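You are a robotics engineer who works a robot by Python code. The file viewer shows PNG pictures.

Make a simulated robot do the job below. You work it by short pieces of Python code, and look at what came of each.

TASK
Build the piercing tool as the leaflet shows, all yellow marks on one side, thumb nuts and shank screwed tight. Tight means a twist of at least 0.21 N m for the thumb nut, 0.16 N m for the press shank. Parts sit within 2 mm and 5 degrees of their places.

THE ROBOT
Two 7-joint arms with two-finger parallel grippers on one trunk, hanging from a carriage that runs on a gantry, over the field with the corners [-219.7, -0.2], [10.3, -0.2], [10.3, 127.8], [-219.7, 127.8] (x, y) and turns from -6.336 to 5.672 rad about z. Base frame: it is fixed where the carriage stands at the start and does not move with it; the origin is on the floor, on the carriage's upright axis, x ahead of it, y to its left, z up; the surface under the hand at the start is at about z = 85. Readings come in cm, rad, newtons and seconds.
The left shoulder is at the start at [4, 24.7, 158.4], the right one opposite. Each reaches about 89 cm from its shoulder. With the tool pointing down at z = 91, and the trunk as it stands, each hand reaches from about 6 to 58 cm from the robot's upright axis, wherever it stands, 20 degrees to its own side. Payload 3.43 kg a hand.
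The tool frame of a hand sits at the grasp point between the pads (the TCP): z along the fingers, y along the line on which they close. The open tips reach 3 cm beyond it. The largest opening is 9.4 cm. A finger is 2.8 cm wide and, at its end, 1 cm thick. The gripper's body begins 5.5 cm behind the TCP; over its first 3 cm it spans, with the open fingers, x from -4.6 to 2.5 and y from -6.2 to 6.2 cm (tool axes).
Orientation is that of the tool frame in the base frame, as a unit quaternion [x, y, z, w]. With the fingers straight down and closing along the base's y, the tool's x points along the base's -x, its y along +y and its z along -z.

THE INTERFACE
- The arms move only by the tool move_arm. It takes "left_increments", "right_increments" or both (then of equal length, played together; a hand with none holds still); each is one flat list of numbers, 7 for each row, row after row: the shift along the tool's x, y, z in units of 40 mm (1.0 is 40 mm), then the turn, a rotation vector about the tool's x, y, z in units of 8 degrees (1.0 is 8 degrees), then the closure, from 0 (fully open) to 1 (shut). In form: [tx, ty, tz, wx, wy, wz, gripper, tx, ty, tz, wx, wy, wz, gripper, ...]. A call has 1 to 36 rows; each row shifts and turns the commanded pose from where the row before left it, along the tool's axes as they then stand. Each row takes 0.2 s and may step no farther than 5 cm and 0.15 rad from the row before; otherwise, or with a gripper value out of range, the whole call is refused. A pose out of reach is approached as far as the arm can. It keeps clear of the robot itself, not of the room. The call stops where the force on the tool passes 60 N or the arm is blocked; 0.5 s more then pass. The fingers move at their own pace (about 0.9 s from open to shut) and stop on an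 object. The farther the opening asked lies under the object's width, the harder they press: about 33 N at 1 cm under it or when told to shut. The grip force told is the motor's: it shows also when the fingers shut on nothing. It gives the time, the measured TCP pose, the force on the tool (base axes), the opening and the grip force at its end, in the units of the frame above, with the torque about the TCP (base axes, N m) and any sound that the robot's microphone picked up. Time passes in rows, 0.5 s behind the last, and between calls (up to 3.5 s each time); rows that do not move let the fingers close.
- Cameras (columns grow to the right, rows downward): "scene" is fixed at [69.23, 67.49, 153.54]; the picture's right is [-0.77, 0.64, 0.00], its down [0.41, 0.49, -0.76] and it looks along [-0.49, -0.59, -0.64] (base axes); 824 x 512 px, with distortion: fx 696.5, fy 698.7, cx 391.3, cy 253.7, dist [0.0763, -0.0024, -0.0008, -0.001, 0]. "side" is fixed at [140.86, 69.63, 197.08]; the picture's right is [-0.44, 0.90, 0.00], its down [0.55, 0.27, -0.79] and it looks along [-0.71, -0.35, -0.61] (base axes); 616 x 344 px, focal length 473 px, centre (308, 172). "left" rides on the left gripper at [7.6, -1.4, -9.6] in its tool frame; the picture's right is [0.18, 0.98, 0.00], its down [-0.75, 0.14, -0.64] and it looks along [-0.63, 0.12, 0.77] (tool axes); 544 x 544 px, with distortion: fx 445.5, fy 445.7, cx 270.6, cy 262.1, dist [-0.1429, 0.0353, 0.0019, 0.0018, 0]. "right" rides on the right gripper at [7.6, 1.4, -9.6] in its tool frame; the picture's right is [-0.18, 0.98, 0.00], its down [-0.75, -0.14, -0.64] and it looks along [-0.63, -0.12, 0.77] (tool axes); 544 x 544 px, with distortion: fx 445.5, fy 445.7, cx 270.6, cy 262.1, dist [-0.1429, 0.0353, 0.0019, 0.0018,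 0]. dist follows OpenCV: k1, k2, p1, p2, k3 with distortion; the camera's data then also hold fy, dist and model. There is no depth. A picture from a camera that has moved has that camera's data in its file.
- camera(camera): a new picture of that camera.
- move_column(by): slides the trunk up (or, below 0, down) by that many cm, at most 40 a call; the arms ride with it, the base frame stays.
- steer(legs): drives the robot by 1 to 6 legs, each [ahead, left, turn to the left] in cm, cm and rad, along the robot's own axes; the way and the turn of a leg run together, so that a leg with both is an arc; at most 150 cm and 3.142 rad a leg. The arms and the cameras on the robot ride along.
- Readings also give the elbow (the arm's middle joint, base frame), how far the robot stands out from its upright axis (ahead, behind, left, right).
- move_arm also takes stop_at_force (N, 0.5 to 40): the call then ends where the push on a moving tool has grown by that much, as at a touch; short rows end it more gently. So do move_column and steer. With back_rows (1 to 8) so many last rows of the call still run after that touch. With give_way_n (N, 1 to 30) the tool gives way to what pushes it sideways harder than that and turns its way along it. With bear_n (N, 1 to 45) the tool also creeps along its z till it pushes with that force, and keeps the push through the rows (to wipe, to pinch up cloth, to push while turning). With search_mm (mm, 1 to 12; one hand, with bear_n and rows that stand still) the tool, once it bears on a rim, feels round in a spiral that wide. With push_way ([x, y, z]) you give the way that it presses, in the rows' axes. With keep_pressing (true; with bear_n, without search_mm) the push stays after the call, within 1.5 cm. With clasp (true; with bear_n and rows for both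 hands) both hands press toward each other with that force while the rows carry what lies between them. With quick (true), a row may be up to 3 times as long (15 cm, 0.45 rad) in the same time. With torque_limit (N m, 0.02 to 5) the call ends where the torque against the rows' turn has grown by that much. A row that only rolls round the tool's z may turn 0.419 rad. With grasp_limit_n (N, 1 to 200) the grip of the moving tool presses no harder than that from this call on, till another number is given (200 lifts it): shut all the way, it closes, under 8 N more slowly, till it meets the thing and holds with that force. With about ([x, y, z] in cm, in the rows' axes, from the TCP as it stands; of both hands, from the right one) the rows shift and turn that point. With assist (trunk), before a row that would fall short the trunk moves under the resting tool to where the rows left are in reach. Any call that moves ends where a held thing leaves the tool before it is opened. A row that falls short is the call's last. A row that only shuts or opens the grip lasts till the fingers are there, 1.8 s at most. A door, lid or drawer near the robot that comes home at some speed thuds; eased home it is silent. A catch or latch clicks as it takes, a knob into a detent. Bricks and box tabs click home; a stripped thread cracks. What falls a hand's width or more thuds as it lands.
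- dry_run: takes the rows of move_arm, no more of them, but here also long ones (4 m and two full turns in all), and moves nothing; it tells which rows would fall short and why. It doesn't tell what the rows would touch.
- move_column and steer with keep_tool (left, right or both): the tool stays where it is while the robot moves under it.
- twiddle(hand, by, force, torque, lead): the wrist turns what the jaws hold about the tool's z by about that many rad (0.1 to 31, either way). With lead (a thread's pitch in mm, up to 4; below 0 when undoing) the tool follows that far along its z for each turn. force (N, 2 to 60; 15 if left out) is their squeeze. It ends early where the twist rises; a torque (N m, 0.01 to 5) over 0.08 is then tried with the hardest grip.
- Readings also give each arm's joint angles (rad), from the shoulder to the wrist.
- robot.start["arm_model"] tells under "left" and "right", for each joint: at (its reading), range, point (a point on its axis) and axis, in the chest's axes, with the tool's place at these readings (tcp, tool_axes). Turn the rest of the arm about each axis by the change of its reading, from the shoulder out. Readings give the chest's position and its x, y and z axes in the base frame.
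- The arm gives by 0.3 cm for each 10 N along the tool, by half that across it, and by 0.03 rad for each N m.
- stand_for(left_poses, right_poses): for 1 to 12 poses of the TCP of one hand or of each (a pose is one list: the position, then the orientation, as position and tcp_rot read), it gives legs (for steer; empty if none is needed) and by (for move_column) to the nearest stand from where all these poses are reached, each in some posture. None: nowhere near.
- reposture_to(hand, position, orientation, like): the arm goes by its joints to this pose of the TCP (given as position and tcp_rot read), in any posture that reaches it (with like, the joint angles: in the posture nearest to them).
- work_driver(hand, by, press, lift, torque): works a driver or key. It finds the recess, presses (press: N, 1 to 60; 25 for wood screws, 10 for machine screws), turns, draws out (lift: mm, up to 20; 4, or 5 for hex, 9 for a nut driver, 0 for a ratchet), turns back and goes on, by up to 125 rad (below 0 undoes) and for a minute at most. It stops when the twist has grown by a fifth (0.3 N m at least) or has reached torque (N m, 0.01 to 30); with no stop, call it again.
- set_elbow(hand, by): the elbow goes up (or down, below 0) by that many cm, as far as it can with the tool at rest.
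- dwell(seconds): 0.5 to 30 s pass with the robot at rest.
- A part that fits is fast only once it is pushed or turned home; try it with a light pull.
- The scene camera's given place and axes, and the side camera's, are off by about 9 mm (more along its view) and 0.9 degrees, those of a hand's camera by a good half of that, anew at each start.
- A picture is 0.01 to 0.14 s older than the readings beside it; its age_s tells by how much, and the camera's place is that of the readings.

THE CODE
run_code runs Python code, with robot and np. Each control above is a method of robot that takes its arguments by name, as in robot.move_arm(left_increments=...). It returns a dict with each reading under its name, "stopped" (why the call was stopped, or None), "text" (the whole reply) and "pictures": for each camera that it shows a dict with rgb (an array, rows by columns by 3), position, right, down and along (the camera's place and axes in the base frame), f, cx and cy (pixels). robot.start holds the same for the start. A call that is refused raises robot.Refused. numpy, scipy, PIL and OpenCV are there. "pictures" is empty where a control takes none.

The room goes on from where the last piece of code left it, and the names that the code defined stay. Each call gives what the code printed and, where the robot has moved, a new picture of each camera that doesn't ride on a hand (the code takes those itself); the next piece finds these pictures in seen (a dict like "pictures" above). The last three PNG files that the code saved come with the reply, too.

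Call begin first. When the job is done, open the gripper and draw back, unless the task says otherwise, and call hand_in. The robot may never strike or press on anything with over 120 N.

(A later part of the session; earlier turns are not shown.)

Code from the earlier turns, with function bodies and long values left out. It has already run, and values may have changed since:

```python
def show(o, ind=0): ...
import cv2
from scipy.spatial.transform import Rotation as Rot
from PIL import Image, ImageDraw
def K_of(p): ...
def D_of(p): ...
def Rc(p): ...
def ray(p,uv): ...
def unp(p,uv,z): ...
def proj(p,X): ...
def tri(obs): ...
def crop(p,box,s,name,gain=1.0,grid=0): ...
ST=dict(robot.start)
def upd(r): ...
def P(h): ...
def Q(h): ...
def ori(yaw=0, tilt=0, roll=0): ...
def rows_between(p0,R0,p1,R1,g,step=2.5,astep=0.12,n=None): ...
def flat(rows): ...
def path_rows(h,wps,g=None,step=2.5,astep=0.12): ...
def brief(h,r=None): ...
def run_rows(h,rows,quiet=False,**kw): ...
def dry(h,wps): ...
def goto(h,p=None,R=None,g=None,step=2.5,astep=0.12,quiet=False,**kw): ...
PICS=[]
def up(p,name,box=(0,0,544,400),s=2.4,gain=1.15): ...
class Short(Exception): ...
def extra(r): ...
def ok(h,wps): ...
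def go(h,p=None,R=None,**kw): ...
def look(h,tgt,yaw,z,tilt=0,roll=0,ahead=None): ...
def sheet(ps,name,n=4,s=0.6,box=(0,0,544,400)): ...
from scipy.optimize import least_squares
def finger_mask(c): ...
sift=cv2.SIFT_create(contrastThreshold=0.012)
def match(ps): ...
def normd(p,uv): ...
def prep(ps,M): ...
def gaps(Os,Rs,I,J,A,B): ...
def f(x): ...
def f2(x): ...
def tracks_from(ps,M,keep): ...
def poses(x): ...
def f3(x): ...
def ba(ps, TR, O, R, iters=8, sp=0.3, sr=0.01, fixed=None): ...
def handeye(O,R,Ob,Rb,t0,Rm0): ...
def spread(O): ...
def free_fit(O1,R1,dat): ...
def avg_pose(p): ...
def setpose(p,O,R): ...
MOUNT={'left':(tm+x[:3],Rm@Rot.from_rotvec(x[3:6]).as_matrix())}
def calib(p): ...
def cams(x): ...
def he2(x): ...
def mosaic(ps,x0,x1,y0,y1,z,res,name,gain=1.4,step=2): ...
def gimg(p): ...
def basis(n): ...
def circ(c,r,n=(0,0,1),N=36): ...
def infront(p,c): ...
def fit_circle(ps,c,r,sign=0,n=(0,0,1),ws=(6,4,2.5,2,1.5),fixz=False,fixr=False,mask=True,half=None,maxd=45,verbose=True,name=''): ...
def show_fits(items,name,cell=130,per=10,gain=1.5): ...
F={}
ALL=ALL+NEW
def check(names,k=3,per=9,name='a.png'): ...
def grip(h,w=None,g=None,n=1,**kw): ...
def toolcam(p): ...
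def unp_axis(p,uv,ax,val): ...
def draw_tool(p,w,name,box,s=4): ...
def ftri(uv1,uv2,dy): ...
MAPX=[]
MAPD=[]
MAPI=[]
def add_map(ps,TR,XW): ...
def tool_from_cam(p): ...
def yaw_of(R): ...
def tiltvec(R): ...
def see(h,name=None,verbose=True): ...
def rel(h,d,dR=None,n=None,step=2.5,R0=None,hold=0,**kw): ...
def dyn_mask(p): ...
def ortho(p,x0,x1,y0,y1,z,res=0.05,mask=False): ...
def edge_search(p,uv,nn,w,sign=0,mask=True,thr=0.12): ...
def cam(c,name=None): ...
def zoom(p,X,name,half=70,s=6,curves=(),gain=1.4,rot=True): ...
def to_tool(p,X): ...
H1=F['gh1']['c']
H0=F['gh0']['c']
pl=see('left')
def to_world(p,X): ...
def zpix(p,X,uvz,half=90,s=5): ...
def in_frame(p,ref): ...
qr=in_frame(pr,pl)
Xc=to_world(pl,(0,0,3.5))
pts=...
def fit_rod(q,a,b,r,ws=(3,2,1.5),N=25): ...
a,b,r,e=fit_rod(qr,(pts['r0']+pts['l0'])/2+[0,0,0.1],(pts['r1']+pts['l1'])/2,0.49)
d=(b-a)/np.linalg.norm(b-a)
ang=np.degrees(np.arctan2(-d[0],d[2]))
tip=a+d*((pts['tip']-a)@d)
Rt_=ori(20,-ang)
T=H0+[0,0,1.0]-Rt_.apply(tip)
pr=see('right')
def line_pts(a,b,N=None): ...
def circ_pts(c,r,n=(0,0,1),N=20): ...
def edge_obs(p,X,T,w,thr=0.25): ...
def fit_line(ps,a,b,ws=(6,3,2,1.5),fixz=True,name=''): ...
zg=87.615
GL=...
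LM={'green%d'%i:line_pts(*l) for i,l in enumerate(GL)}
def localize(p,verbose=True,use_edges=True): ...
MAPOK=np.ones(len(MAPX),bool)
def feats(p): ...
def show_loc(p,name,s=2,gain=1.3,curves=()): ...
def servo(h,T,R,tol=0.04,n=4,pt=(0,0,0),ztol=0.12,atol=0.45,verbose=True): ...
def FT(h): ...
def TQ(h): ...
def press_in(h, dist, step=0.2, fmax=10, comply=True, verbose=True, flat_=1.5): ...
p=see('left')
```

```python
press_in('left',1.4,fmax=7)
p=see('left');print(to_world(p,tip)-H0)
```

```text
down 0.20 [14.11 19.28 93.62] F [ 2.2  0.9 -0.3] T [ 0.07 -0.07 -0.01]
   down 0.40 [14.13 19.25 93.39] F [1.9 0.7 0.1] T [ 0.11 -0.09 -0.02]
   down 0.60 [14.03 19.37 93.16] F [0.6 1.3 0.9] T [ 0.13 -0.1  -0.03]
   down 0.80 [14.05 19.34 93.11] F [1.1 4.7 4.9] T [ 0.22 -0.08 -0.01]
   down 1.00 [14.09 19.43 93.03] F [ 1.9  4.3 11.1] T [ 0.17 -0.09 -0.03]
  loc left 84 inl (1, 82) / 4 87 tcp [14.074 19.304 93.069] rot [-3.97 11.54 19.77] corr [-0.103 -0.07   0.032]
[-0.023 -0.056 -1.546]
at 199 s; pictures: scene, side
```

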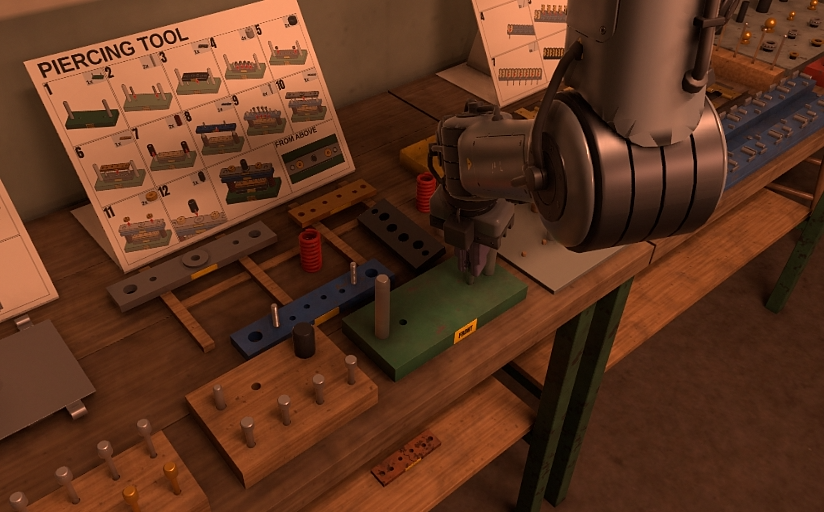

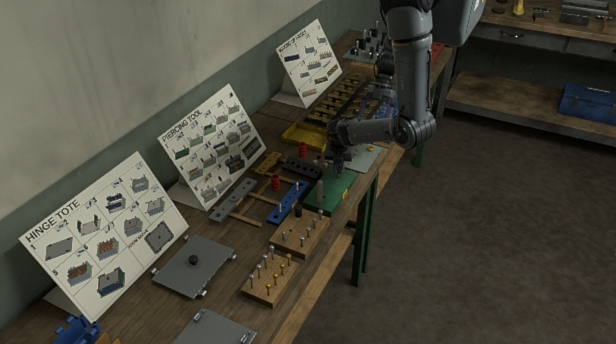

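```python
rel('left',(0,0.05,0.25),hold=2)
grip('left',1.9,n=2)
rel('left',(0,0,3.0),step=0.8,stop_at_force=6)
pa=see('left')
grip('left',2.6,quiet=True)
rel('left',(0,0,10),step=2)
go('right',(-14,20,106),ori(-20,10),quiet=True)
go('left',(15,22,104),ori(-90));pb=see('left')
go('left',(20,20,104),ori(-170));pc=see('left')
f_=fit_circle([pa,pb,pc],(H0[0],H0[1],92.1),0.36,0,ws=(4,3,2,1.5),name='dowel0 top')
show_fits([(p,[circ(f_['c'],f_['r']),circ(H0,0.517)]) for p in (pa,pb,pc)],'a.png',cell=400)
```

```text
left t 199.8 pos [14.09 19.45 93.03] rot(deg) [-1.96 12.   19.61] F [1.1, 2.6, 5.8] T [0.14, -0.01, 0.03] w 0.87 gf 32.7 stop: None
left t 201.8 pos [14.11 19.47 92.98] rot(deg) [-1.96 12.   19.61] F [-0.4, -0.2, 0.0] T [0.01, 0.0, 0.0] w 1.83 gf 0.1 stop: None
left t 203.4 pos [14.07 19.48 95.95] rot(deg) [-1.96 12.   19.61] F [-0.2, 0.2, -0.8] T [-0.01, -0.01, 0.01] w 1.83 gf 0.1 stop: None
  loc left 85 inl (0, 97) / 13 102 tcp [14.074 19.482 95.899] rot [-4.04 11.43 19.77] corr [-0.078 -0.031 -0.019]
left t 205.4 pos [ 13.93  19.39 105.99] rot(deg) [-2.08 12.   19.61] F [0.3, -0.6, 0.5] T [-0.02, 0.02, 0.0] w 2.58 gf 0.1 stop: None
left t 210.7 pos [ 15.32  21.98 103.95] rot(deg) [ -0.13  -0.13 -89.68] F [0.2, 0.4, -0.3] T [0.0, -0.01, 0.01] w 2.58 gf 0.0 stop: None
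  loc left 86 inl (51, 230) / 101 241 tcp [ 15.282  21.955 103.861] rot [ -0.16  -0.07 -89.71] corr [-0.064 -0.029 -0.056]
left t 213.5 pos [ 19.94  20.   104.04] rot(deg) [   0.17    0.17 -170.13] F [-0.7, 0.1, 0.4] T [-0.01, 0.03, 0.01] w 2.58 gf 0.1 stop: None
  loc left 87 inl (27, 116) / 59 129 tcp [ 19.872  20.033 103.951] rot [   0.15   -0.08 -170.07] corr [-0.019 -0.009 -0.092]
dowel0 top c [13.694 19.243 92.144] dia 0.737 views 3 med 0.015
at 213 s; pictures: scene, side, a.png
```

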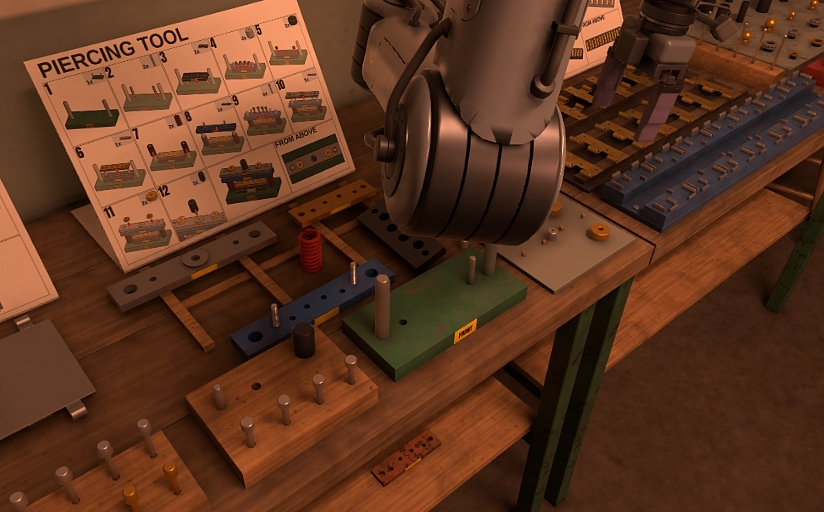

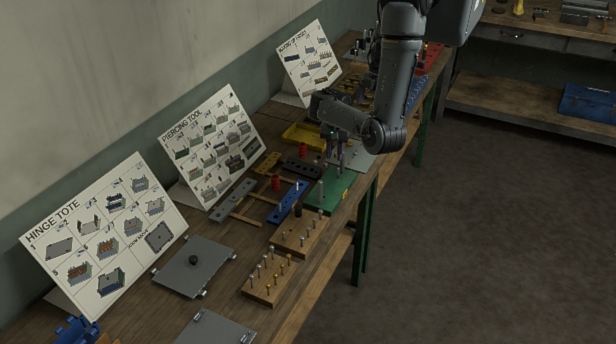

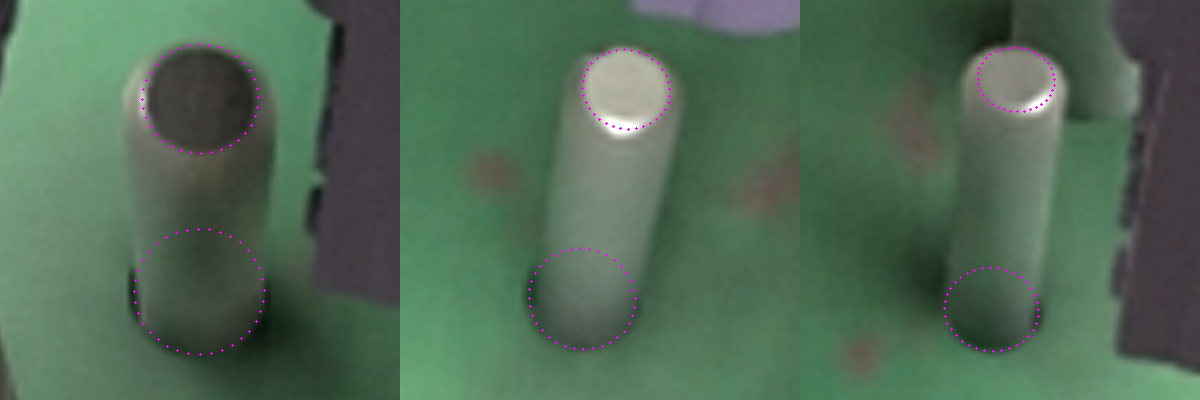

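```python
def travel(h,T,R,zs=108,zapp=None,**kw):
    p=P(h)
    if p[2]<zs-0.5: go(h,(p[0],p[1],zs),quiet=True,step=2)
    go(h,(T[0],T[1],zs),R,quiet=True)
    if T[2]<zs-0.3: go(h,T,R,quiet=True,step=1.5,**kw)
    brief(h)
D1=np.array([50.835,16.75,91.55])
travel('left',(D1[0],D1[1],95.5),ori(-90),zs=104)
p=servo('left',(D1[0],D1[1],95.5),ori(-90),n=2,tol=0.06)
f_=fit_circle([p],D1,0.37,0,ws=(3,2,1.5),fixz=True,name='top')
rel('left',(0,0,-3.0),step=0.8,stop_at_force=6)
p=servo('left',(D1[0],D1[1],92.5),ori(-90),n=2)
grip('left',g=1.0,n=2)
pg=see('left')
rel('left',(0,0,5.0),step=0.5,stop_at_force=15)
p=see('left');q=toolcam(p)
tip=to_tool(pg,(D1[0],D1[1],85.55));print(tip)
zoom(q,(0,0,4),'a.png',half=70,s=4,curves=[circ(tip,0.35),circ(tip-[0,0,0.4],0.5)])
travel('left',(H1[0],H1[1],96.5),ori(0),zs=108,stop_at_force=6)
p=servo('left',H1+[0,0,0.5],ori(0),pt=tip,n=4)
zoom(p,H1,'b.png',half=70,s=4,curves=[circ(H1,0.515),circ(to_world(p,tip),0.35)])
```

```text
left t 218.1 pos [50.79 16.79 95.23] rot(deg) [  0.38   0.25 -90.32] F [0.4, 0.3, 0.9] T [-0.01, 0.02, 0.0] w 2.58 gf 0.1 stop: None
  servo err [-0.049  0.127  0.17 ] ang [-0.43  0.17  0.34] inl (48, 13)
  servo err [ 0.033 -0.081  0.078] ang [ 0.14  0.25 -0.  ] inl (43, 14)
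  servo err [0.056 0.009 0.061] ang [0.12 0.21 0.04] inl (44, 13)
top c [50.826 16.755 91.55 ] dia 0.753 views 1 med 0.012
left t 220.7 pos [50.63 16.91 92.5 ] rot(deg) [  0.13  -0.25 -90.16] F [-0.3, -0.1, -0.1] T [0.01, 0.0, -0.01] w 2.58 gf 0.0 stop: None
  servo err [ 0.1   -0.018  0.047] ang [0.08 0.32 0.07] inl (26, 13)
  servo err [-0.038  0.015  0.056] ang [0.07 0.26 0.05] inl (27, 14)
  servo err [-0.058 -0.003  0.053] ang [0.07 0.26 0.05] inl (27, 13)
left t 222.5 pos [50.91 16.78 92.53] rot(deg) [  0.13  -0.25 -90.16] F [-0.4, -0.3, 0.1] T [-0.01, 0.01, -0.02] w 0.86 gf 32.9 stop: None
  loc left 94 inl (28, 12) / 39 14 tcp [50.849 16.766 92.44 ] rot [ -0.07  -0.23 -90.05] corr [-0.063 -0.009 -0.039]
left t 225.0 pos [50.81 16.82 97.36] rot(deg) [  0.13  -0.25 -90.16] F [-0.5, -0.6, -0.4] T [0.02, -0.02, -0.02] w 0.86 gf 33.0 stop: None
  loc left 95 inl (52, 14) / 66 14 tcp [50.827 16.763 97.43 ] rot [ -0.08  -0.3  -90.02] corr [ 0.048 -0.026  0.02 ]
[-0.007 -0.042  6.89 ]
   dry: left hand would fall short: row 8, 9, 10, 11 (row 8: joint 5, 7 at its end (1 is at the shoulder); short by 1.9 cm and 0.122 rad; another posture of the arm reaches the last pose; with assist the robot looks for a place from which the rows are in reach)
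Traceback (most recent call last):
  File "code34", line 20, in <module>
    travel('left',(H1[0],H1[1],96.5),ori(0),zs=108,stop_at_force=6)
    ~~~~~~^^^^^^^^^^^^^^^^^^^^^^^^^^^^^^^^^^^^^^^^^^^^^^^^^^^^^^^^^
  File "code34", line 5, in travel
    go(h,(T[0],T[1],zs),R,quiet=True)
    ~~^^^^^^^^^^^^^^^^^^^^^^^^^^^^^^^
  File "code9", line 15, in go
    if not ok(h,[(p,R)]): raise Short()
                          ^^^^^^^^^^^^^
Short
at 227 s; pictures: scene, side, a.png
```

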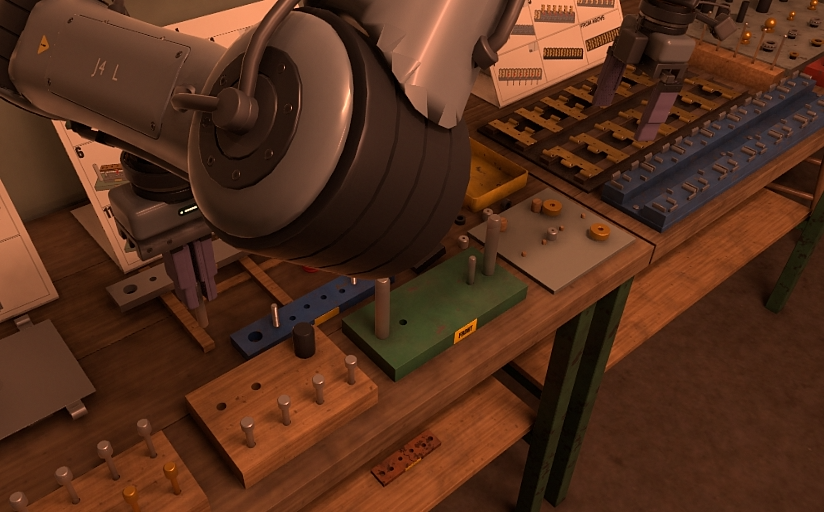

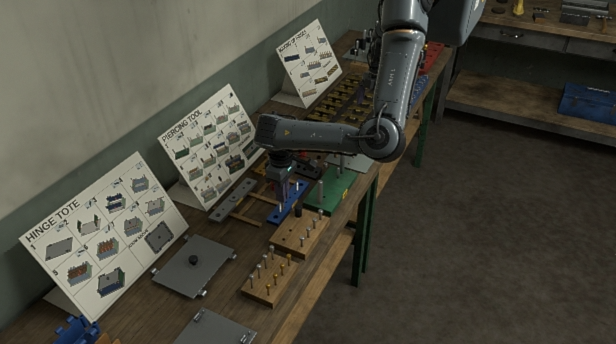

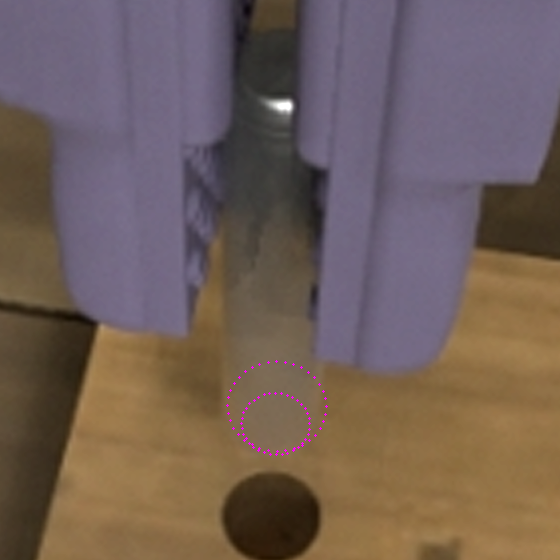

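```python
print(ST['left_joint angles'],ST['right_joint angles'],P('left'))
AM=robot.start['arm_model']
def fk(h,q,links=False):
    m=AM[h];R=np.eye(3);t=np.zeros(3);pts=[]
    for i in range(7):
        a=np.array(m['axis'][i]);a=a/np.linalg.norm(a);c=np.array(m['point'][i]);pts.append(R@c+t)
        Ri=Rot.from_rotvec(a*(q[i]-m['at'][i])).as_matrix();t=t+R@(c-Ri@c);R=R@Ri
    C=np.array(ST['chest axes']).T;o=np.array(ST['chest position'])
    p=C@(R@np.array(m['tcp'])+t)+o;Rr=Rot.from_matrix(C@R@np.array(m['tool_axes']).T)
    return (p,Rr,np.array(pts)@C.T+o) if links else (p,Rr)
pp,RR,L=fk('left',ST['left_joint angles'],True);print(pp,np.degrees((RR*Q('left').inv()).as_rotvec()));print(L)
def ik(h,p,R,q0=None,pref=None):
    rg=np.array(AM[h]['range']);q0=np.array(ST[h+'_joint angles'] if q0 is None else q0)
    pref=np.array([-0.1,0.3,-0.4,1.6,0,-1.3,0]) if pref is None else np.array(pref)
    wt=np.array([.3,.5,.4,.1,1.0,.3,.25])
    def f(q):
        a,B=fk(h,q);return np.r_[(a-p)*10,(B*R.inv()).as_rotvec()*300,(q-pref)*wt]
    s=least_squares(f,np.clip(q0,rg[:,0]+.05,rg[:,1]-.05),bounds=(rg[:,0]+.04,rg[:,1]-.04));return s.x,np.linalg.norm(s.fun[:6])/10
print(ik('left',P('left'),Q('left')));print(ik('left',np.array([25.9,19.25,108]),ori(0)));print(ik('left',np.array([25.9,19.25,94]),ori(0)))
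```

```text
[-0.293, 0.668, 0.173, 1.719, -1.461, -0.883, 1.454] [0.183, 0.942, -1.018, 1.967, -0.888, -0.745, 0.764] [ 50.73  16.92 108.08]
[ 50.871  16.985 108.203] [ 0.008 -0.048  0.141]
[[ 25.155  41.335 162.592]
 [ 32.455  41.257 162.592]
 [ 38.769  43.496 154.951]
 [ 53.91   45.664 136.564]
 [ 56.783  17.68  132.184]
 [ 50.801  16.983 127.203]
 [ 50.821  16.983 121.703]]
(array([ 0.308,  1.294, -1.063,  1.81 , -0.893, -0.423,  1.857]), np.float64(0.0006100606476564436))
(array([-0.466,  0.138, -0.273,  2.027,  0.09 , -1.542,  1.796]), np.float64(6.807156378824307e-05))
(array([-0.364,  0.042, -0.226,  1.538,  0.106, -1.172,  1.71 ]), np.float64(5.8094260356239636e-05))
at 227 s; pictures: none, as the robot has not moved
```

```python
def repost(h,p,R,pref=None,do=True):
    q,e=ik(h,np.array(p,float),R,pref=pref,q0=pref)
    q0=np.array(ST[h+'_joint angles']);path=np.array([fk(h,q0+(q-q0)*t)[0] for t in np.linspace(0,1,11)])
    print('q',q,'err %.3f'%e,'path min',path.min(0),'max',path.max(0))
    if do:
        r=upd(robot.reposture_to(hand=h,position=[float(v) for v in p],orientation=[float(v) for v in R.as_quat()],like=[float(v) for v in q]));extra(r);brief(h);print(ST[h+'_joint angles'])
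go('left',(42,17,113),ori(-90))
print(ST['left_joint angles'])
repost('left',(30,15,113),ori(-30),pref=[-0.3,0.1,-0.3,2,0,-1.6,1.3])
```

```text
left t 228.5 pos [ 42.01  17.01 113.07] rot(deg) [  0.13  -0.13 -90.16] F [1.0, 0.6, -0.2] T [0.0, -0.01, 0.02] w 0.86 gf 33.3 stop: None
[-0.077, 0.962, -0.346, 2.011, -1.477, -0.73, 2.072]
q [-0.388  0.034 -0.079  2.102  0.013 -1.712  1.131] err 0.000 path min [ 30.      7.102 112.573] max [ 42.008  17.061 114.244]
Traceback (most recent call last):
  File "code36", line 10, in <module>
    repost('left',(30,15,113),ori(-30),pref=[-0.3,0.1,-0.3,2,0,-1.6,1.3])
    ~~~~~~^^^^^^^^^^^^^^^^^^^^^^^^^^^^^^^^^^^^^^^^^^^^^^^^^^^^^^^^^^^^^^^
  File "code36", line 7, in repost
    r=upd(robot.reposture_to(hand=h,position=[float(v) for v in p],orientation=[float(v) for v in R.as_quat()],like=[float(v) for v in q]));extra(r);brief(h);print(ST[h+'_joint angles'])
          ~~~~~~~~~~~~~~~~~~^^^^^^^^^^^^^^^^^^^^^^^^^^^^^^^^^^^^^^^^^^^^^^^^^^^^^^^^^^^^^^^^^^^^^^^^^^^^^^^^^^^^^^^^^^^^^^^^^^^^^^^^^^^^^^
Refused: it found no way there; nothing moved
at 228 s; pictures: scene, side
```

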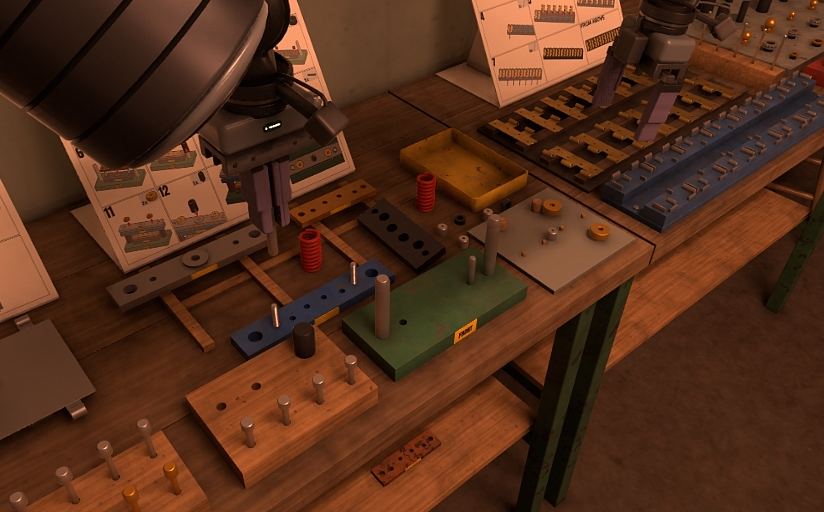

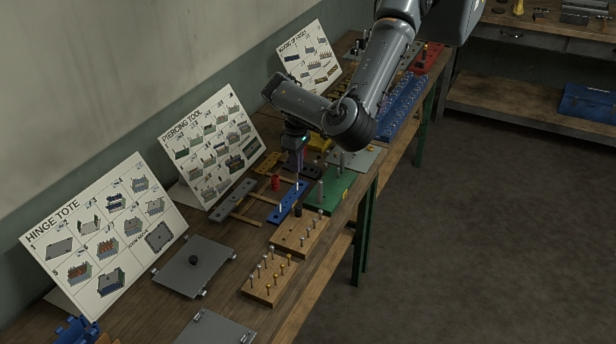

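```python
go('left',(36,16,110),ori(-90));print(ST['left_joint angles'],ST['left_elbow'])
r=upd(robot.set_elbow(hand='left',by=-10));extra(r);brief('left');print(ST['left_joint angles'],ST['left_elbow'])
print(ok('left',[((H1[0],H1[1],108),ori(0)),((H1[0],H1[1],93),ori(0))]))
```

```text
left t 229.8 pos [ 36.05  15.9  109.9 ] rot(deg) [ -0.25  -0.25 -89.51] F [0.7, 0.2, -0.4] T [0.0, -0.03, 0.0] w 0.86 gf 33.1 stop: None
[0.136, 0.888, -0.672, 1.932, -1.381, -0.801, 2.155] [57.29, 35.38, 139.89]
   >> left hand out of reach, approached as far as the arm can: row 1
left t 230.6 pos [ 36.01  15.88 109.92] rot(deg) [ -0.25  -0.13 -89.51] F [0.3, 0.1, -0.2] T [-0.02, 0.01, 0.03] w 0.86 gf 32.6 stop: None
[0.073, 0.836, -0.565, 1.929, -1.443, -0.84, 2.136] [56.56, 36.42, 138.55]
   dry: left hand would fall short: row 6, 7, 8, 9, 10, 11 (row 6: joint 5, 7 at its end (1 is at the shoulder); short by 0.6 cm and 0.087 rad; another posture of the arm reaches the last pose; with assist the robot looks for a place from which the rows are in reach)
False
at 231 s; pictures: scene, side
```

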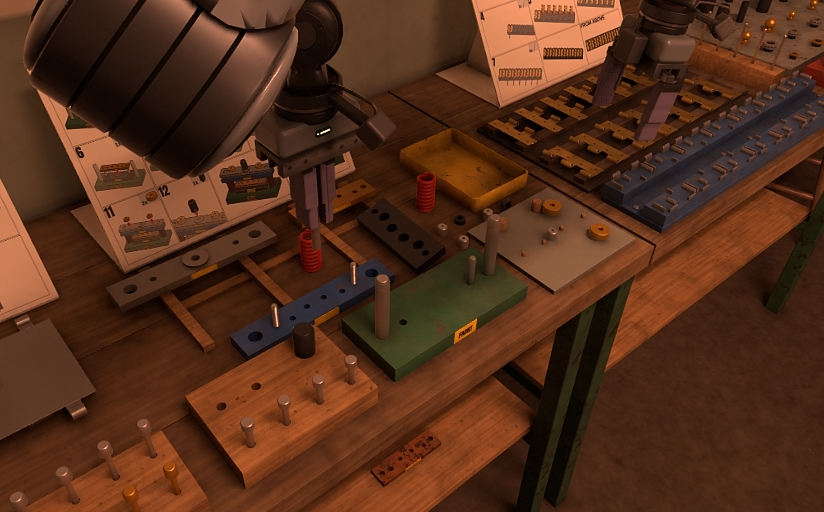

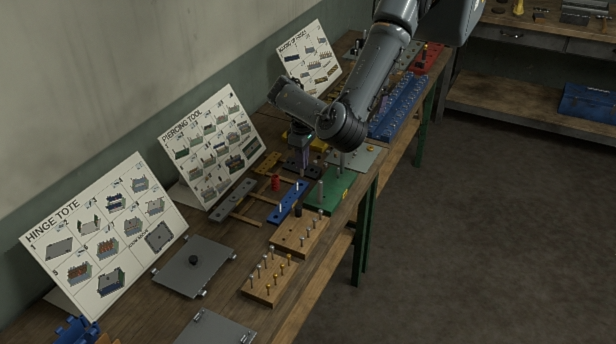

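```python
for T,yw in [((26,14,110),0),((24,12,109),-45),((20,12,110),-90)]:
    try:
        repost('left',T,ori(yw),pref=[-0.3,0.1,-0.4,1.9,0,-1.5,1.3]);break
    except robot.Refused as e: print(e)
```

```text
q [-0.337  0.08  -0.218  1.99   0.03  -1.645  1.784] err 0.000 path min [ 25.396   7.309 109.656] max [ 35.991  15.721 111.34 ]
it found no way there; nothing moved
q [-0.262  0.071 -0.26   1.904 -0.002 -1.632  1.068] err 0.000 path min [ 24.      6.396 109.   ] max [ 35.991  15.721 110.54 ]
it found no way there; nothing moved
q [-0.217  0.083 -0.372  1.898 -0.034 -1.666  0.425] err 0.000 path min [ 20.      7.207 109.403] max [ 35.991  15.721 110.387]
it found no way there; nothing moved
at 231 s; pictures: scene, side
```

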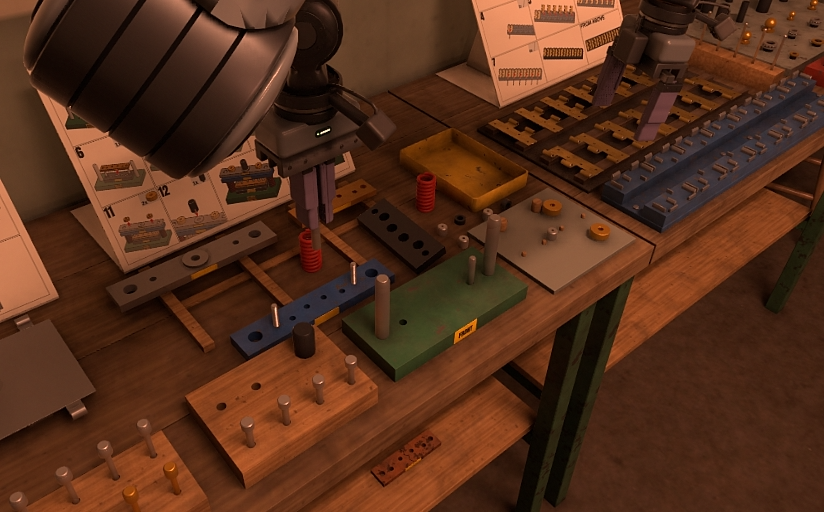

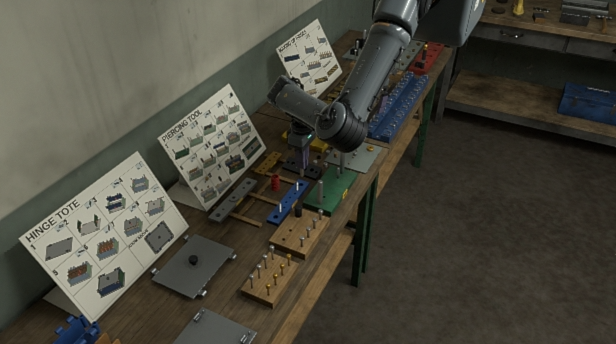

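```python
go('left',(34,0,106),ori(-90));print(ST['left_joint angles'],ST['left_elbow'])
r=upd(robot.set_elbow(hand='left',by=-15));extra(r);brief('left');print(ST['left_joint angles'],ST['left_elbow'])
print(ok('left',[((H1[0],H1[1],108),ori(0)),((H1[0],H1[1],93),ori(0))]))
```

```text
left t 232.4 pos [ 33.98   0.14 105.93] rot(deg) [  0.     0.25 -90.  ] F [0.3, 0.3, -1.2] T [-0.04, -0.03, 0.01] w 0.86 gf 33.0 stop: None
[0.572, 0.613, -0.887, 1.293, -1.278, -0.707, 1.871] [49.62, 23.35, 139.22]
   >> left hand out of reach, approached as far as the arm can: row 1
left t 234.5 pos [ 34.07   0.03 106.  ] rot(deg) [ -0.13   0.25 -90.4 ] F [0.0, 0.0, -0.8] T [0.05, -0.01, -0.05] w 0.86 gf 33.0 stop: None
[0.162, 0.087, 0.145, 1.358, -1.045, -1.496, 0.89] [35.56, 32.43, 129.82]
True
at 235 s; pictures: scene, side
```

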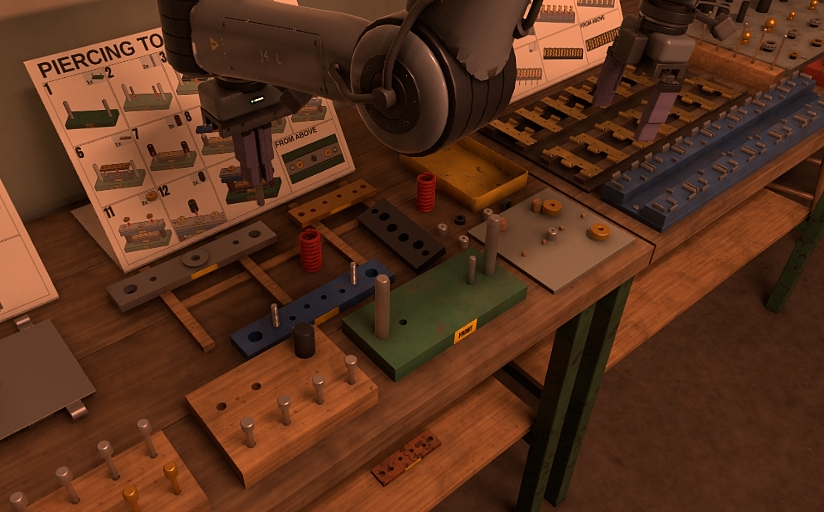

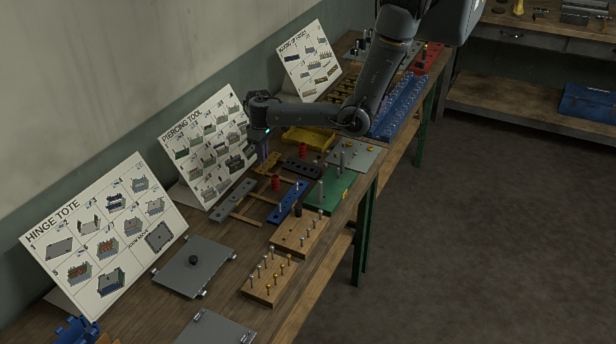

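```python
go('left',(30,4,108),ori(-70),quiet=True)
travel('left',(H1[0],H1[1],96.5),ori(0),zs=108,stop_at_force=6);print(ST['left_joint angles'])
p=servo('left',H1+[0,0,0.5],ori(0),pt=tip,n=4)
zoom(p,H1,'a.png',half=70,s=4,curves=[circ(H1,0.515),circ(to_world(p,tip),0.35)])
press_in('left',2.4,fmax=6)
p=see('left');print(to_world(p,tip)-H1)
zoom(p,H1,'b.png',half=70,s=4,curves=[circ(H1,0.515),circ(to_world(p,tip),0.35)])
```

```text
left t 243.3 pos [25.86 19.42 96.34] rot(deg) [0.   0.34 0.  ] F [-0.7, 0.8, -1.3] T [0.0, -0.01, 0.0] w 0.86 gf 32.7 stop: None
[-0.349, 0.211, -0.311, 1.635, -0.258, -1.227, 2.189]
  servo err [ 0.091 -0.076 -1.358] ang [-0.08 -0.23 -0.03] inl (9, 145)
  servo err [ 0.019  0.043 -0.153] ang [-0.07 -0.26 -0.  ] inl (6, 133)
  servo err [ 0.032  0.012 -0.007] ang [-0.06 -0.3  -0.03] inl (9, 133)
   down 0.20 [25.84 19.29 95.01] F [ 0.5 -1.   0. ] T [-0.03 -0.01  0.  ]
   down 0.40 [25.9  19.34 94.7 ] F [-0.4  0.5  0. ] T [-0.01  0.01  0.01]
   down 0.60 [25.77 19.31 94.48] F [-0.8 -0.4 -0.4] T [-0.01  0.01  0.  ]
   down 0.80 [25.77 19.27 94.26] F [ 0.3 -0.1 -0.1] T [-0.03  0.01  0.  ]
   down 1.00 [25.82 19.29 94.07] F [0.  0.8 0.1] T [-0.01 -0.02  0.01]
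   down 1.20 [25.94 19.15 93.82] F [ 0.3 -0.4 -1.1] T [0.   0.02 0.01]
   down 1.40 [25.81 19.26 93.75] F [-1.1 -0.2 -0.4] T [ 0.   -0.02 -0.01]
   down 1.60 [25.84 19.31 93.79] F [-0.4 -0.3  0.6] T [-0.08  0.04 -0.02]
   down 1.80 [25.97 19.29 93.34] F [-0.3 -0.7 -0.7] T [-0.01 -0.01 -0.03]
   down 2.00 [25.85 19.24 93.19] F [ 1.6 -1.2  0.1] T [-0.03 -0.03  0.01]
   down 2.20 [25.98 19.21 93.13] F [ 0.3 -0.6  3.4] T [ 0.01 -0.02  0.02]
   down 2.40 [25.98 19.19 93.12] F [0.3 1.2 9.4] T [ 0.09 -0.02 -0.03]
  loc left 99 inl (1, 102) / 5 114 tcp [25.941 19.206 92.985] rot [ 0.2   0.23 -0.12] corr [-0.075  0.054 -0.01 ]
[ 0.009 -0.062 -1.514]
at 255 s; pictures: scene, side, a.png, b.png
```

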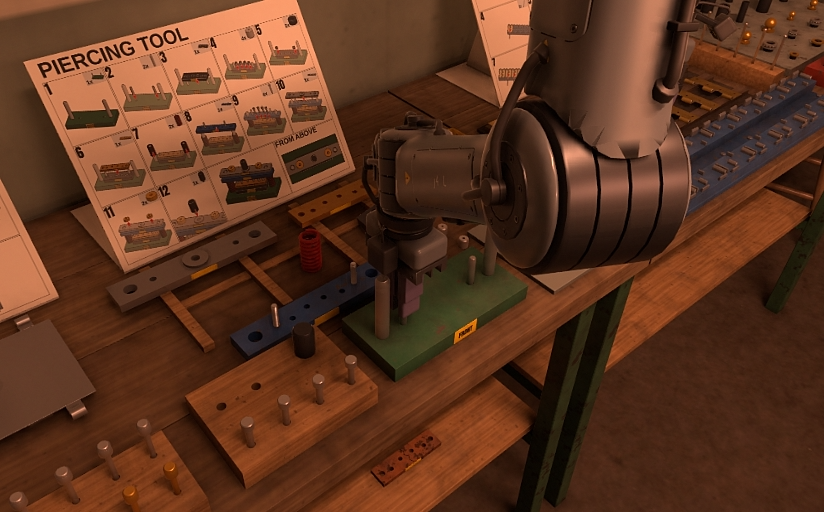

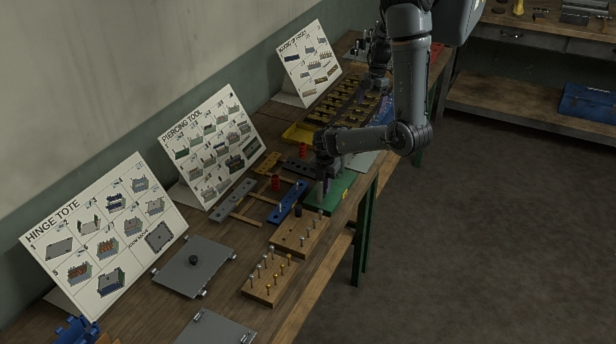

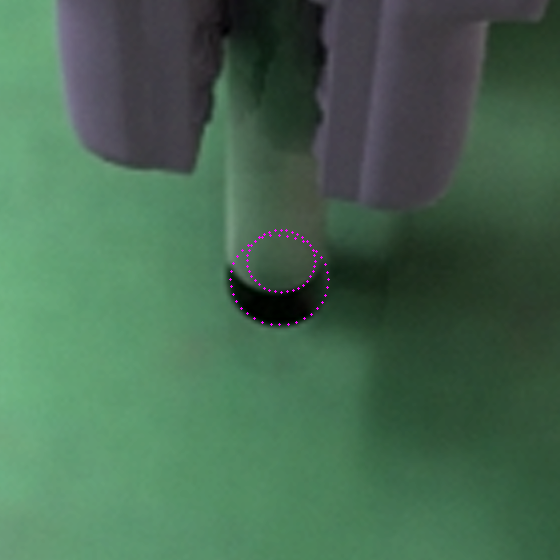

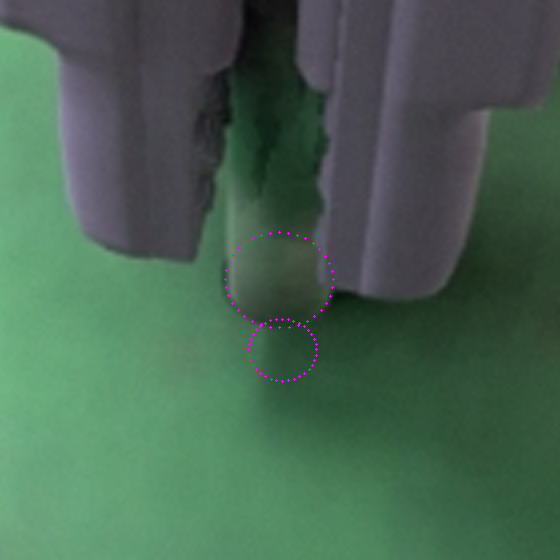

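```python
rel('left',(0,0,0.25),hold=2,quiet=True)
grip('left',2.0,n=2)
rel('left',(0,0,3.0),step=0.8,stop_at_force=6,quiet=True);pa=see('left')
rel('left',(0,0,9),step=2,quiet=True)
grip('left',7.5,quiet=True)
go('left',(24,20,104),ori(-60),quiet=True);pb=see('left')
f_=fit_circle([pa,pb],(H1[0],H1[1],92.1),0.36,0,ws=(4,3,2,1.5),name='dowel1 top')
go('left',(14,9,103),ori(-90),quiet=True);pc=see('left')
crop(pc,(0,0,544,400),2.4,'a.png',2.2,grid=20)
crop(PICS[13],(0,0,544,400),2.4,'b.png',2.2,grid=20)
```

```text
left t 256.9 pos [25.73 19.34 93.03] rot(deg) [ 0.    0.34 -0.11] F [-0.3, 0.4, 0.1] T [-0.01, -0.02, 0.0] w 2.04 gf 0.1 stop: None
  loc left 100 inl (7, 129) / 17 144 tcp [25.794 19.176 95.99 ] rot [ 0.07  0.22 -0.01] corr [ 0.028 -0.018 -0.075]
  loc left 101 inl (69, 179) / 126 185 tcp [ 24.05   19.993 103.974] rot [  0.38  -0.3  -59.89] corr [-0.018  0.025  0.02 ]
dowel1 top c [26.019 19.198 91.894] dia 0.827 views 2 med 0.012
  loc left 102 inl (74, 166) / 154 168 tcp [ 14.188   9.098 103.168] rot [ -0.13  -0.09 -89.87] corr [-0.059 -0.018 -0.014]
at 265 s; pictures: scene, side, a.png, b.png
```

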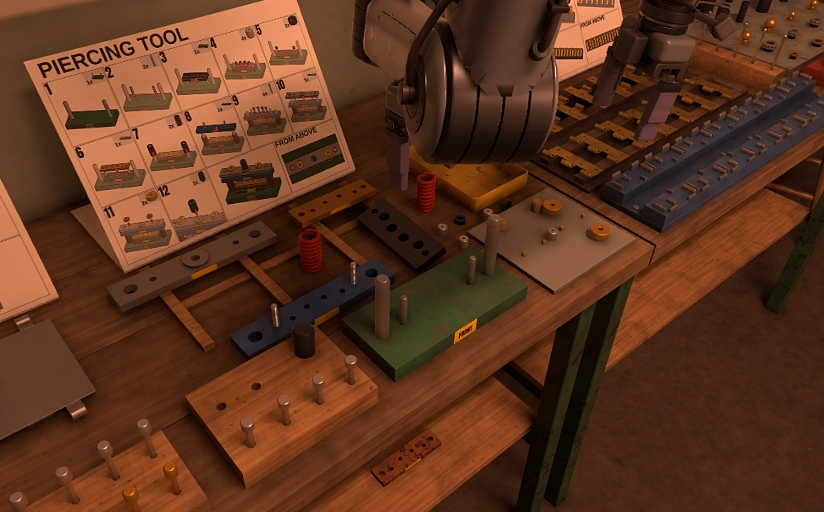

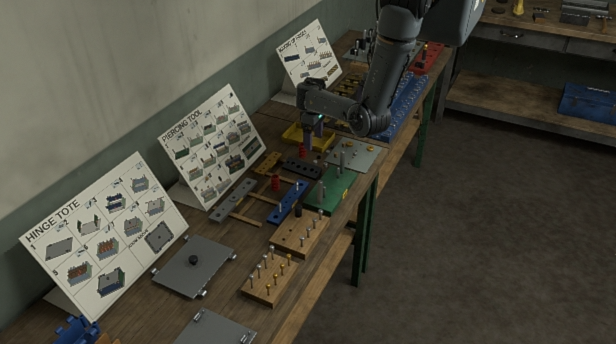

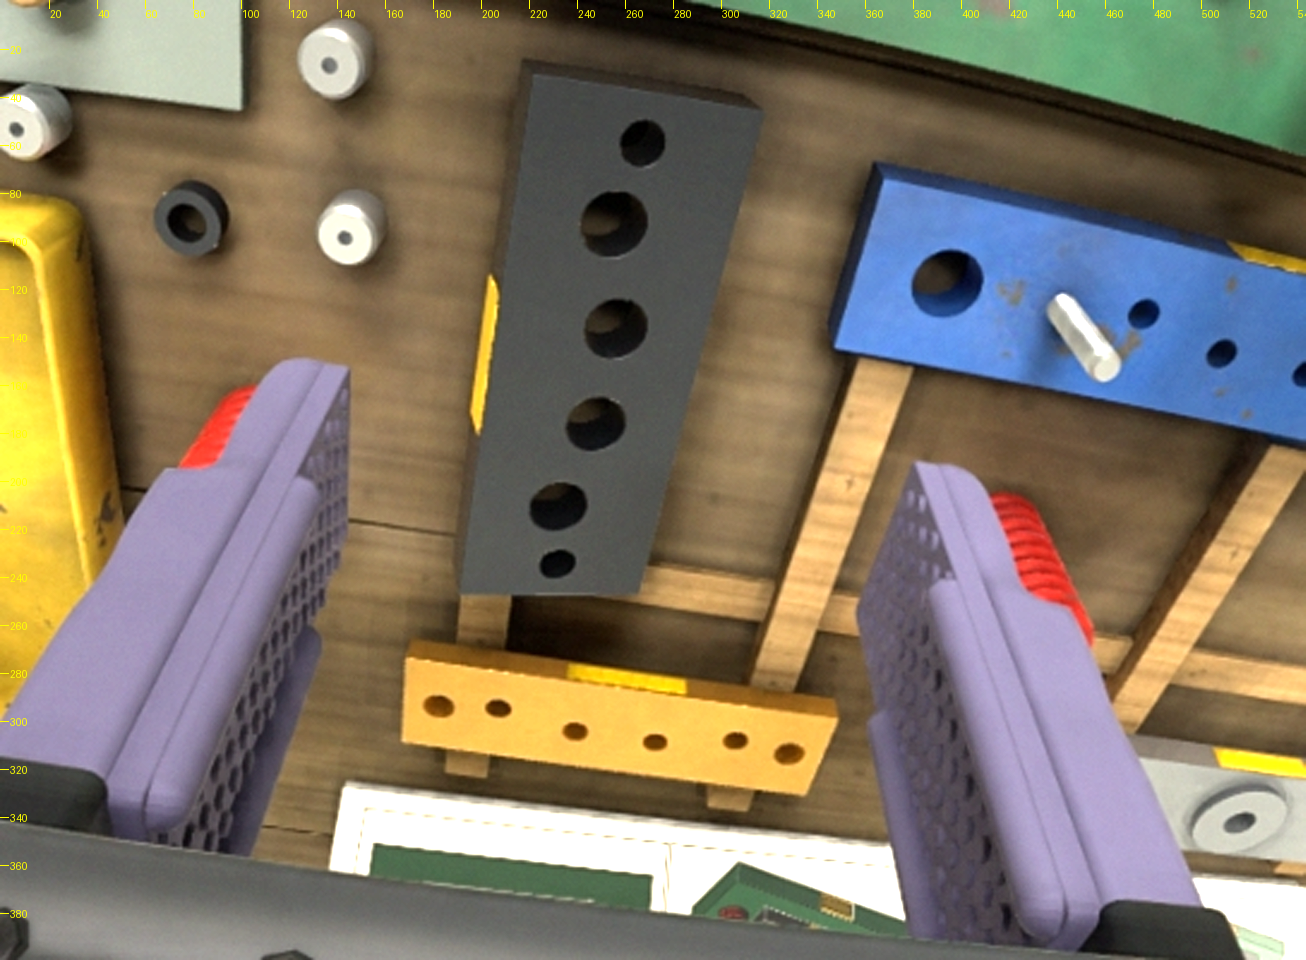

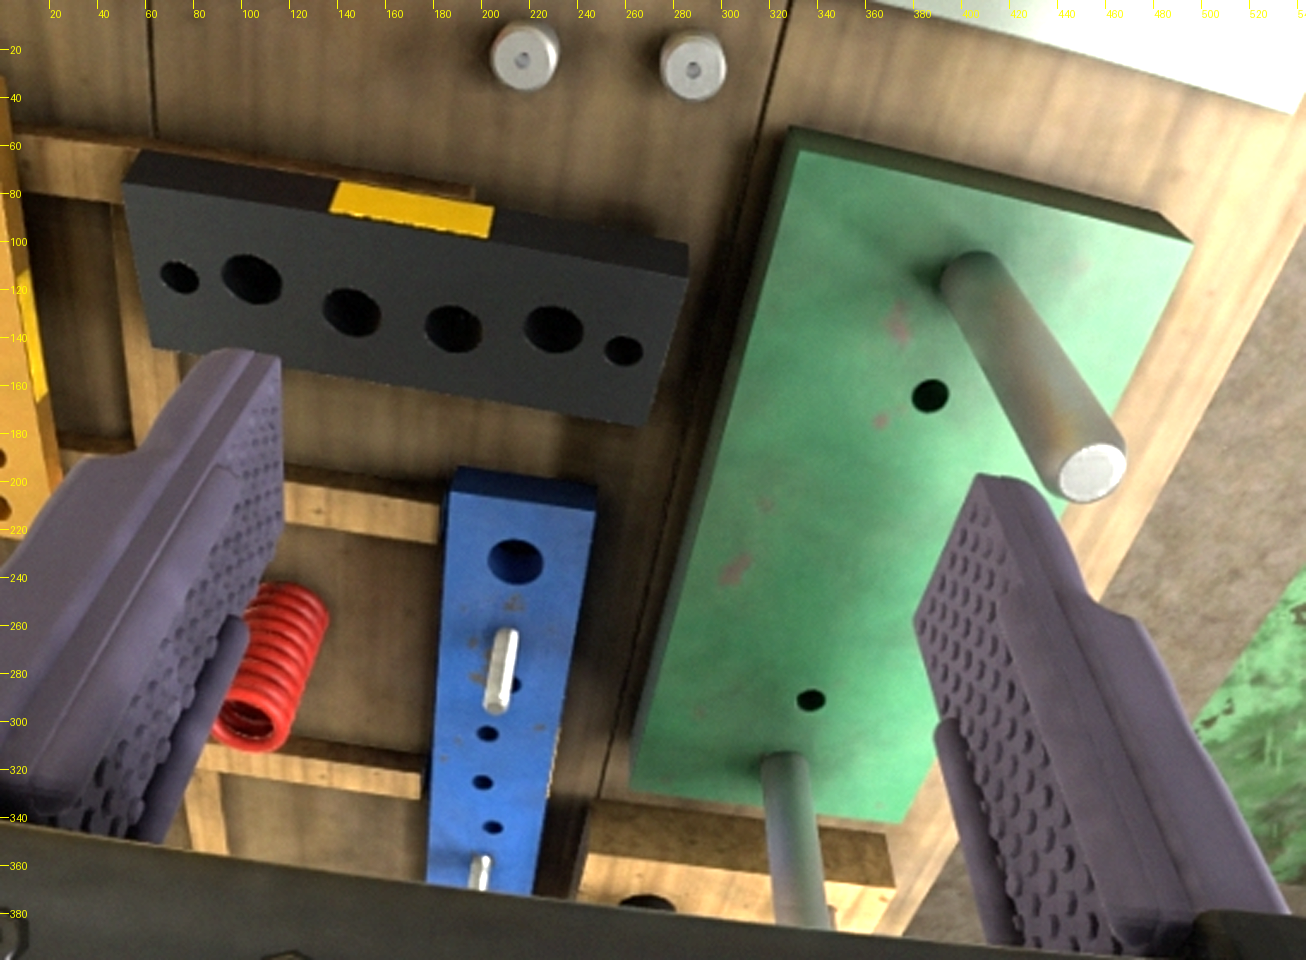

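```python
pd=PICS[13]
cs=[tri([(pc,a),(pd,b)]) for a,b in [((221,29.5),(286,114)),((318,45),(267,177)),((266,247),(63,143)),((191,247),(50.5,76))]]
for c in cs: print(c)
C=np.array([c[0] for c in cs]);cen=C.mean(0)
ex=((C[2]+C[3])-(C[0]+C[1]))/2;ey=((C[0]+C[3])-(C[1]+C[2]))/2;print(np.linalg.norm(ex),np.linalg.norm(ey))
ex=-ex;ex/=np.linalg.norm(ex);ey-=ex*(ex@ey);ey/=np.linalg.norm(ey);ez=np.cross(ex,ey);print(cen,ex,ey,ez)
Rd=Rot.from_matrix(np.c_[ex,ey,ez])
views=ALL+[pb,pc]
for nm,xy,r in [('d0',(-6.1,0),.55),('d1',(6.1,0),.55),('dp0',(-4.1,.3),.83),('dp1',(-1.4,-.3),.83),('dp2',(1.4,-.3),.83),('dp3',(4.1,.3),.83)]:
    F[nm]=fit_circle(views,cen+Rd.apply([*xy,0]),r,1,n=ez,ws=(4,3,2,1.5),name=nm);print('     ',Rd.inv().apply(F[nm]['c']-cen))
print(tri([(pc,(217,24)),(pd,(286,101))]))
```

```text
(array([11.429, 11.738, 87.958]), [0.01809284975592702, 0.01809284975592717])
(array([16.869, 11.549, 86.489]), [0.04613621138572022, 0.04613621138572032])
(array([16.508, -3.058, 86.851]), [0.029700697376458834, 0.02970069737646629])
(array([11.124, -2.723, 88.594]), [0.010926691197217838, 0.010926691197222001])
14.545828804789119 5.6512583267447365
[13.983  4.376 87.473] [ 0.023  0.999 -0.034] [-0.958  0.032  0.285] [0.286 0.026 0.958]
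d0 c [13.837 -1.704 87.787] dia 1.019 views 16 med 0.018
      [-6.09   0.036  0.098]
d1 c [14.141 10.49  87.438] dia 1.048 views 19 med 0.012
      [6.113 0.033 0.173]
dp0 c [13.599  0.302 87.802] dia 1.607 views 20 med 0.016
      [-4.091  0.332  0.098]
dp1 c [14.243  2.982 87.57 ] dia 1.615 views 21 med 0.015
      [-1.391 -0.266  0.13 ]
dp2 c [14.311  5.784 87.493] dia 1.619 views 21 med 0.014
      [ 1.413 -0.264  0.15 ]
dp3 c [13.801  8.502 87.575] dia 1.624 views 19 med 0.013
      [4.114 0.334 0.155]
(array([11.078, 11.696, 86.611]), [0.017334729118942186, 0.017334729118942595])
at 265 s; pictures: none, as the robot has not moved
```

```python
def plate_model(L,W,holes,N=18):
    m={}
    for i,(a,b) in enumerate([((-L/2,-W/2),(L/2,-W/2)),((-L/2,W/2),(L/2,W/2)),((-L/2,-W/2),(-L/2,W/2)),((L/2,-W/2),(L/2,W/2))]): m['e%d'%i]=line_pts((*a,0),(*b,0))
    for i,(x,y,r) in enumerate(holes): m['h%d'%i]=circ_pts((x,y,0),r,N=N)
    return m
def fit_rigid(ps,model,c,R,ws=(4,3,2,1.5),sp=1.0,sr=0.1,name='',thr=0.2,verbose=True):
    X0=np.vstack([v[0] for v in model.values()]);T0=np.vstack([v[1] for v in model.values()]);c=np.array(c,float);c0=c.copy();R0=R
    for w in ws:
        X=c+R.apply(X0);T=R.apply(T0);I=[];O=[];D=[]
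        for p in ps:
            if np.linalg.norm(p['position']-c)>45: continue
            i,e,nn=edge_obs(p,X,T,w,thr)
            if len(i)>3: I.append(i);O.append(np.tile(p['position'],(len(i),1)));D.append(ray(p,e))
        I=np.concatenate(I);O=np.vstack(O);D=np.vstack(D);n=np.cross(D,T[I]);n/=np.linalg.norm(n,axis=1,keepdims=True)
        def g(x):
            v=c+x[:3]+(Rot.from_rotvec(x[3:])*R).apply(X0[I])-O;return (v*n).sum(1)/np.linalg.norm(v,axis=1)*445
        x=np.zeros(6)
        for it in range(4):
            wt=1/(1+(g(x)/(0.4*w))**2)
            x=least_squares(lambda x:np.r_[g(x)*wt/0.8,(c+x[:3]-c0)/sp,(Rot.from_rotvec(x[3:])*R*R0.inv()).as_rotvec()/sr],x).x
        res=g(x);c=c+x[:3];R=Rot.from_rotvec(x[3:])*R
    if verbose: print(name,'c',c,'euler',R.as_euler('xyz',degrees=True).round(2),'n',len(I),'inl %.2f'%(abs(res)<0.7).mean())
    return c,R
def mpts(model,c,R): return [c+R.apply(v[0]) for v in model.values()]
PX=[(-4.1,.3),(-1.4,-.3),(1.4,-.3),(4.1,.3)]
DIE=plate_model(14.6,5.6,[(-6.1,0,.52),(6.1,0,.52)]+[(x,y,.81) for x,y in PX])
cd,Rd=fit_rigid(views,DIE,cen+Rd.apply([0.01,0.035,0.135]),Rd,name='die');print(Rd.apply([0,0,1]))
go('left',(24,14,104),ori(-90),quiet=True)
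go('right',(-6,16,108),ori(0,30),quiet=True);go('right',(-2,17,110),ori(0,60))
pl=see('left');pr=cam('right');pr['tcpv'],pr['Rv']=pr['tcpa'],pr['Ra']
cur=[to_world(pl,np.array([[x,-3,z] for x in np.arange(-5,12.1,0.5)])) for z in(-5.5,)]+[to_world(pl,np.array([[x,-1,z] for x in np.arange(5,12.1,1)])) for z in(-7,-8,-9,-10)]
zoom(pr,to_world(pl,(2,0,-5)),'a.png',half=130,s=4,curves=cur,gain=2.2)
```

```text
die c [13.988  4.39  87.601] euler [15.47  1.68 88.59] n 3687 inl 0.93
[0.267 0.022 0.963]
right t 269.2 pos [ -1.86  16.85 109.75] rot(deg) [  0.12 -60.16   0.  ] F [0.4, 0.0, 0.0] T [-0.03, 0.0, -0.03] w 9.38 gf 0.0 stop: None
  loc left 103 inl (81, 233) / 161 233 tcp [ 23.928  13.875 103.833] rot [  0.01   0.5  -89.78] corr [-0.037  0.039 -0.031]
at 269 s; pictures: scene, side, a.png
```

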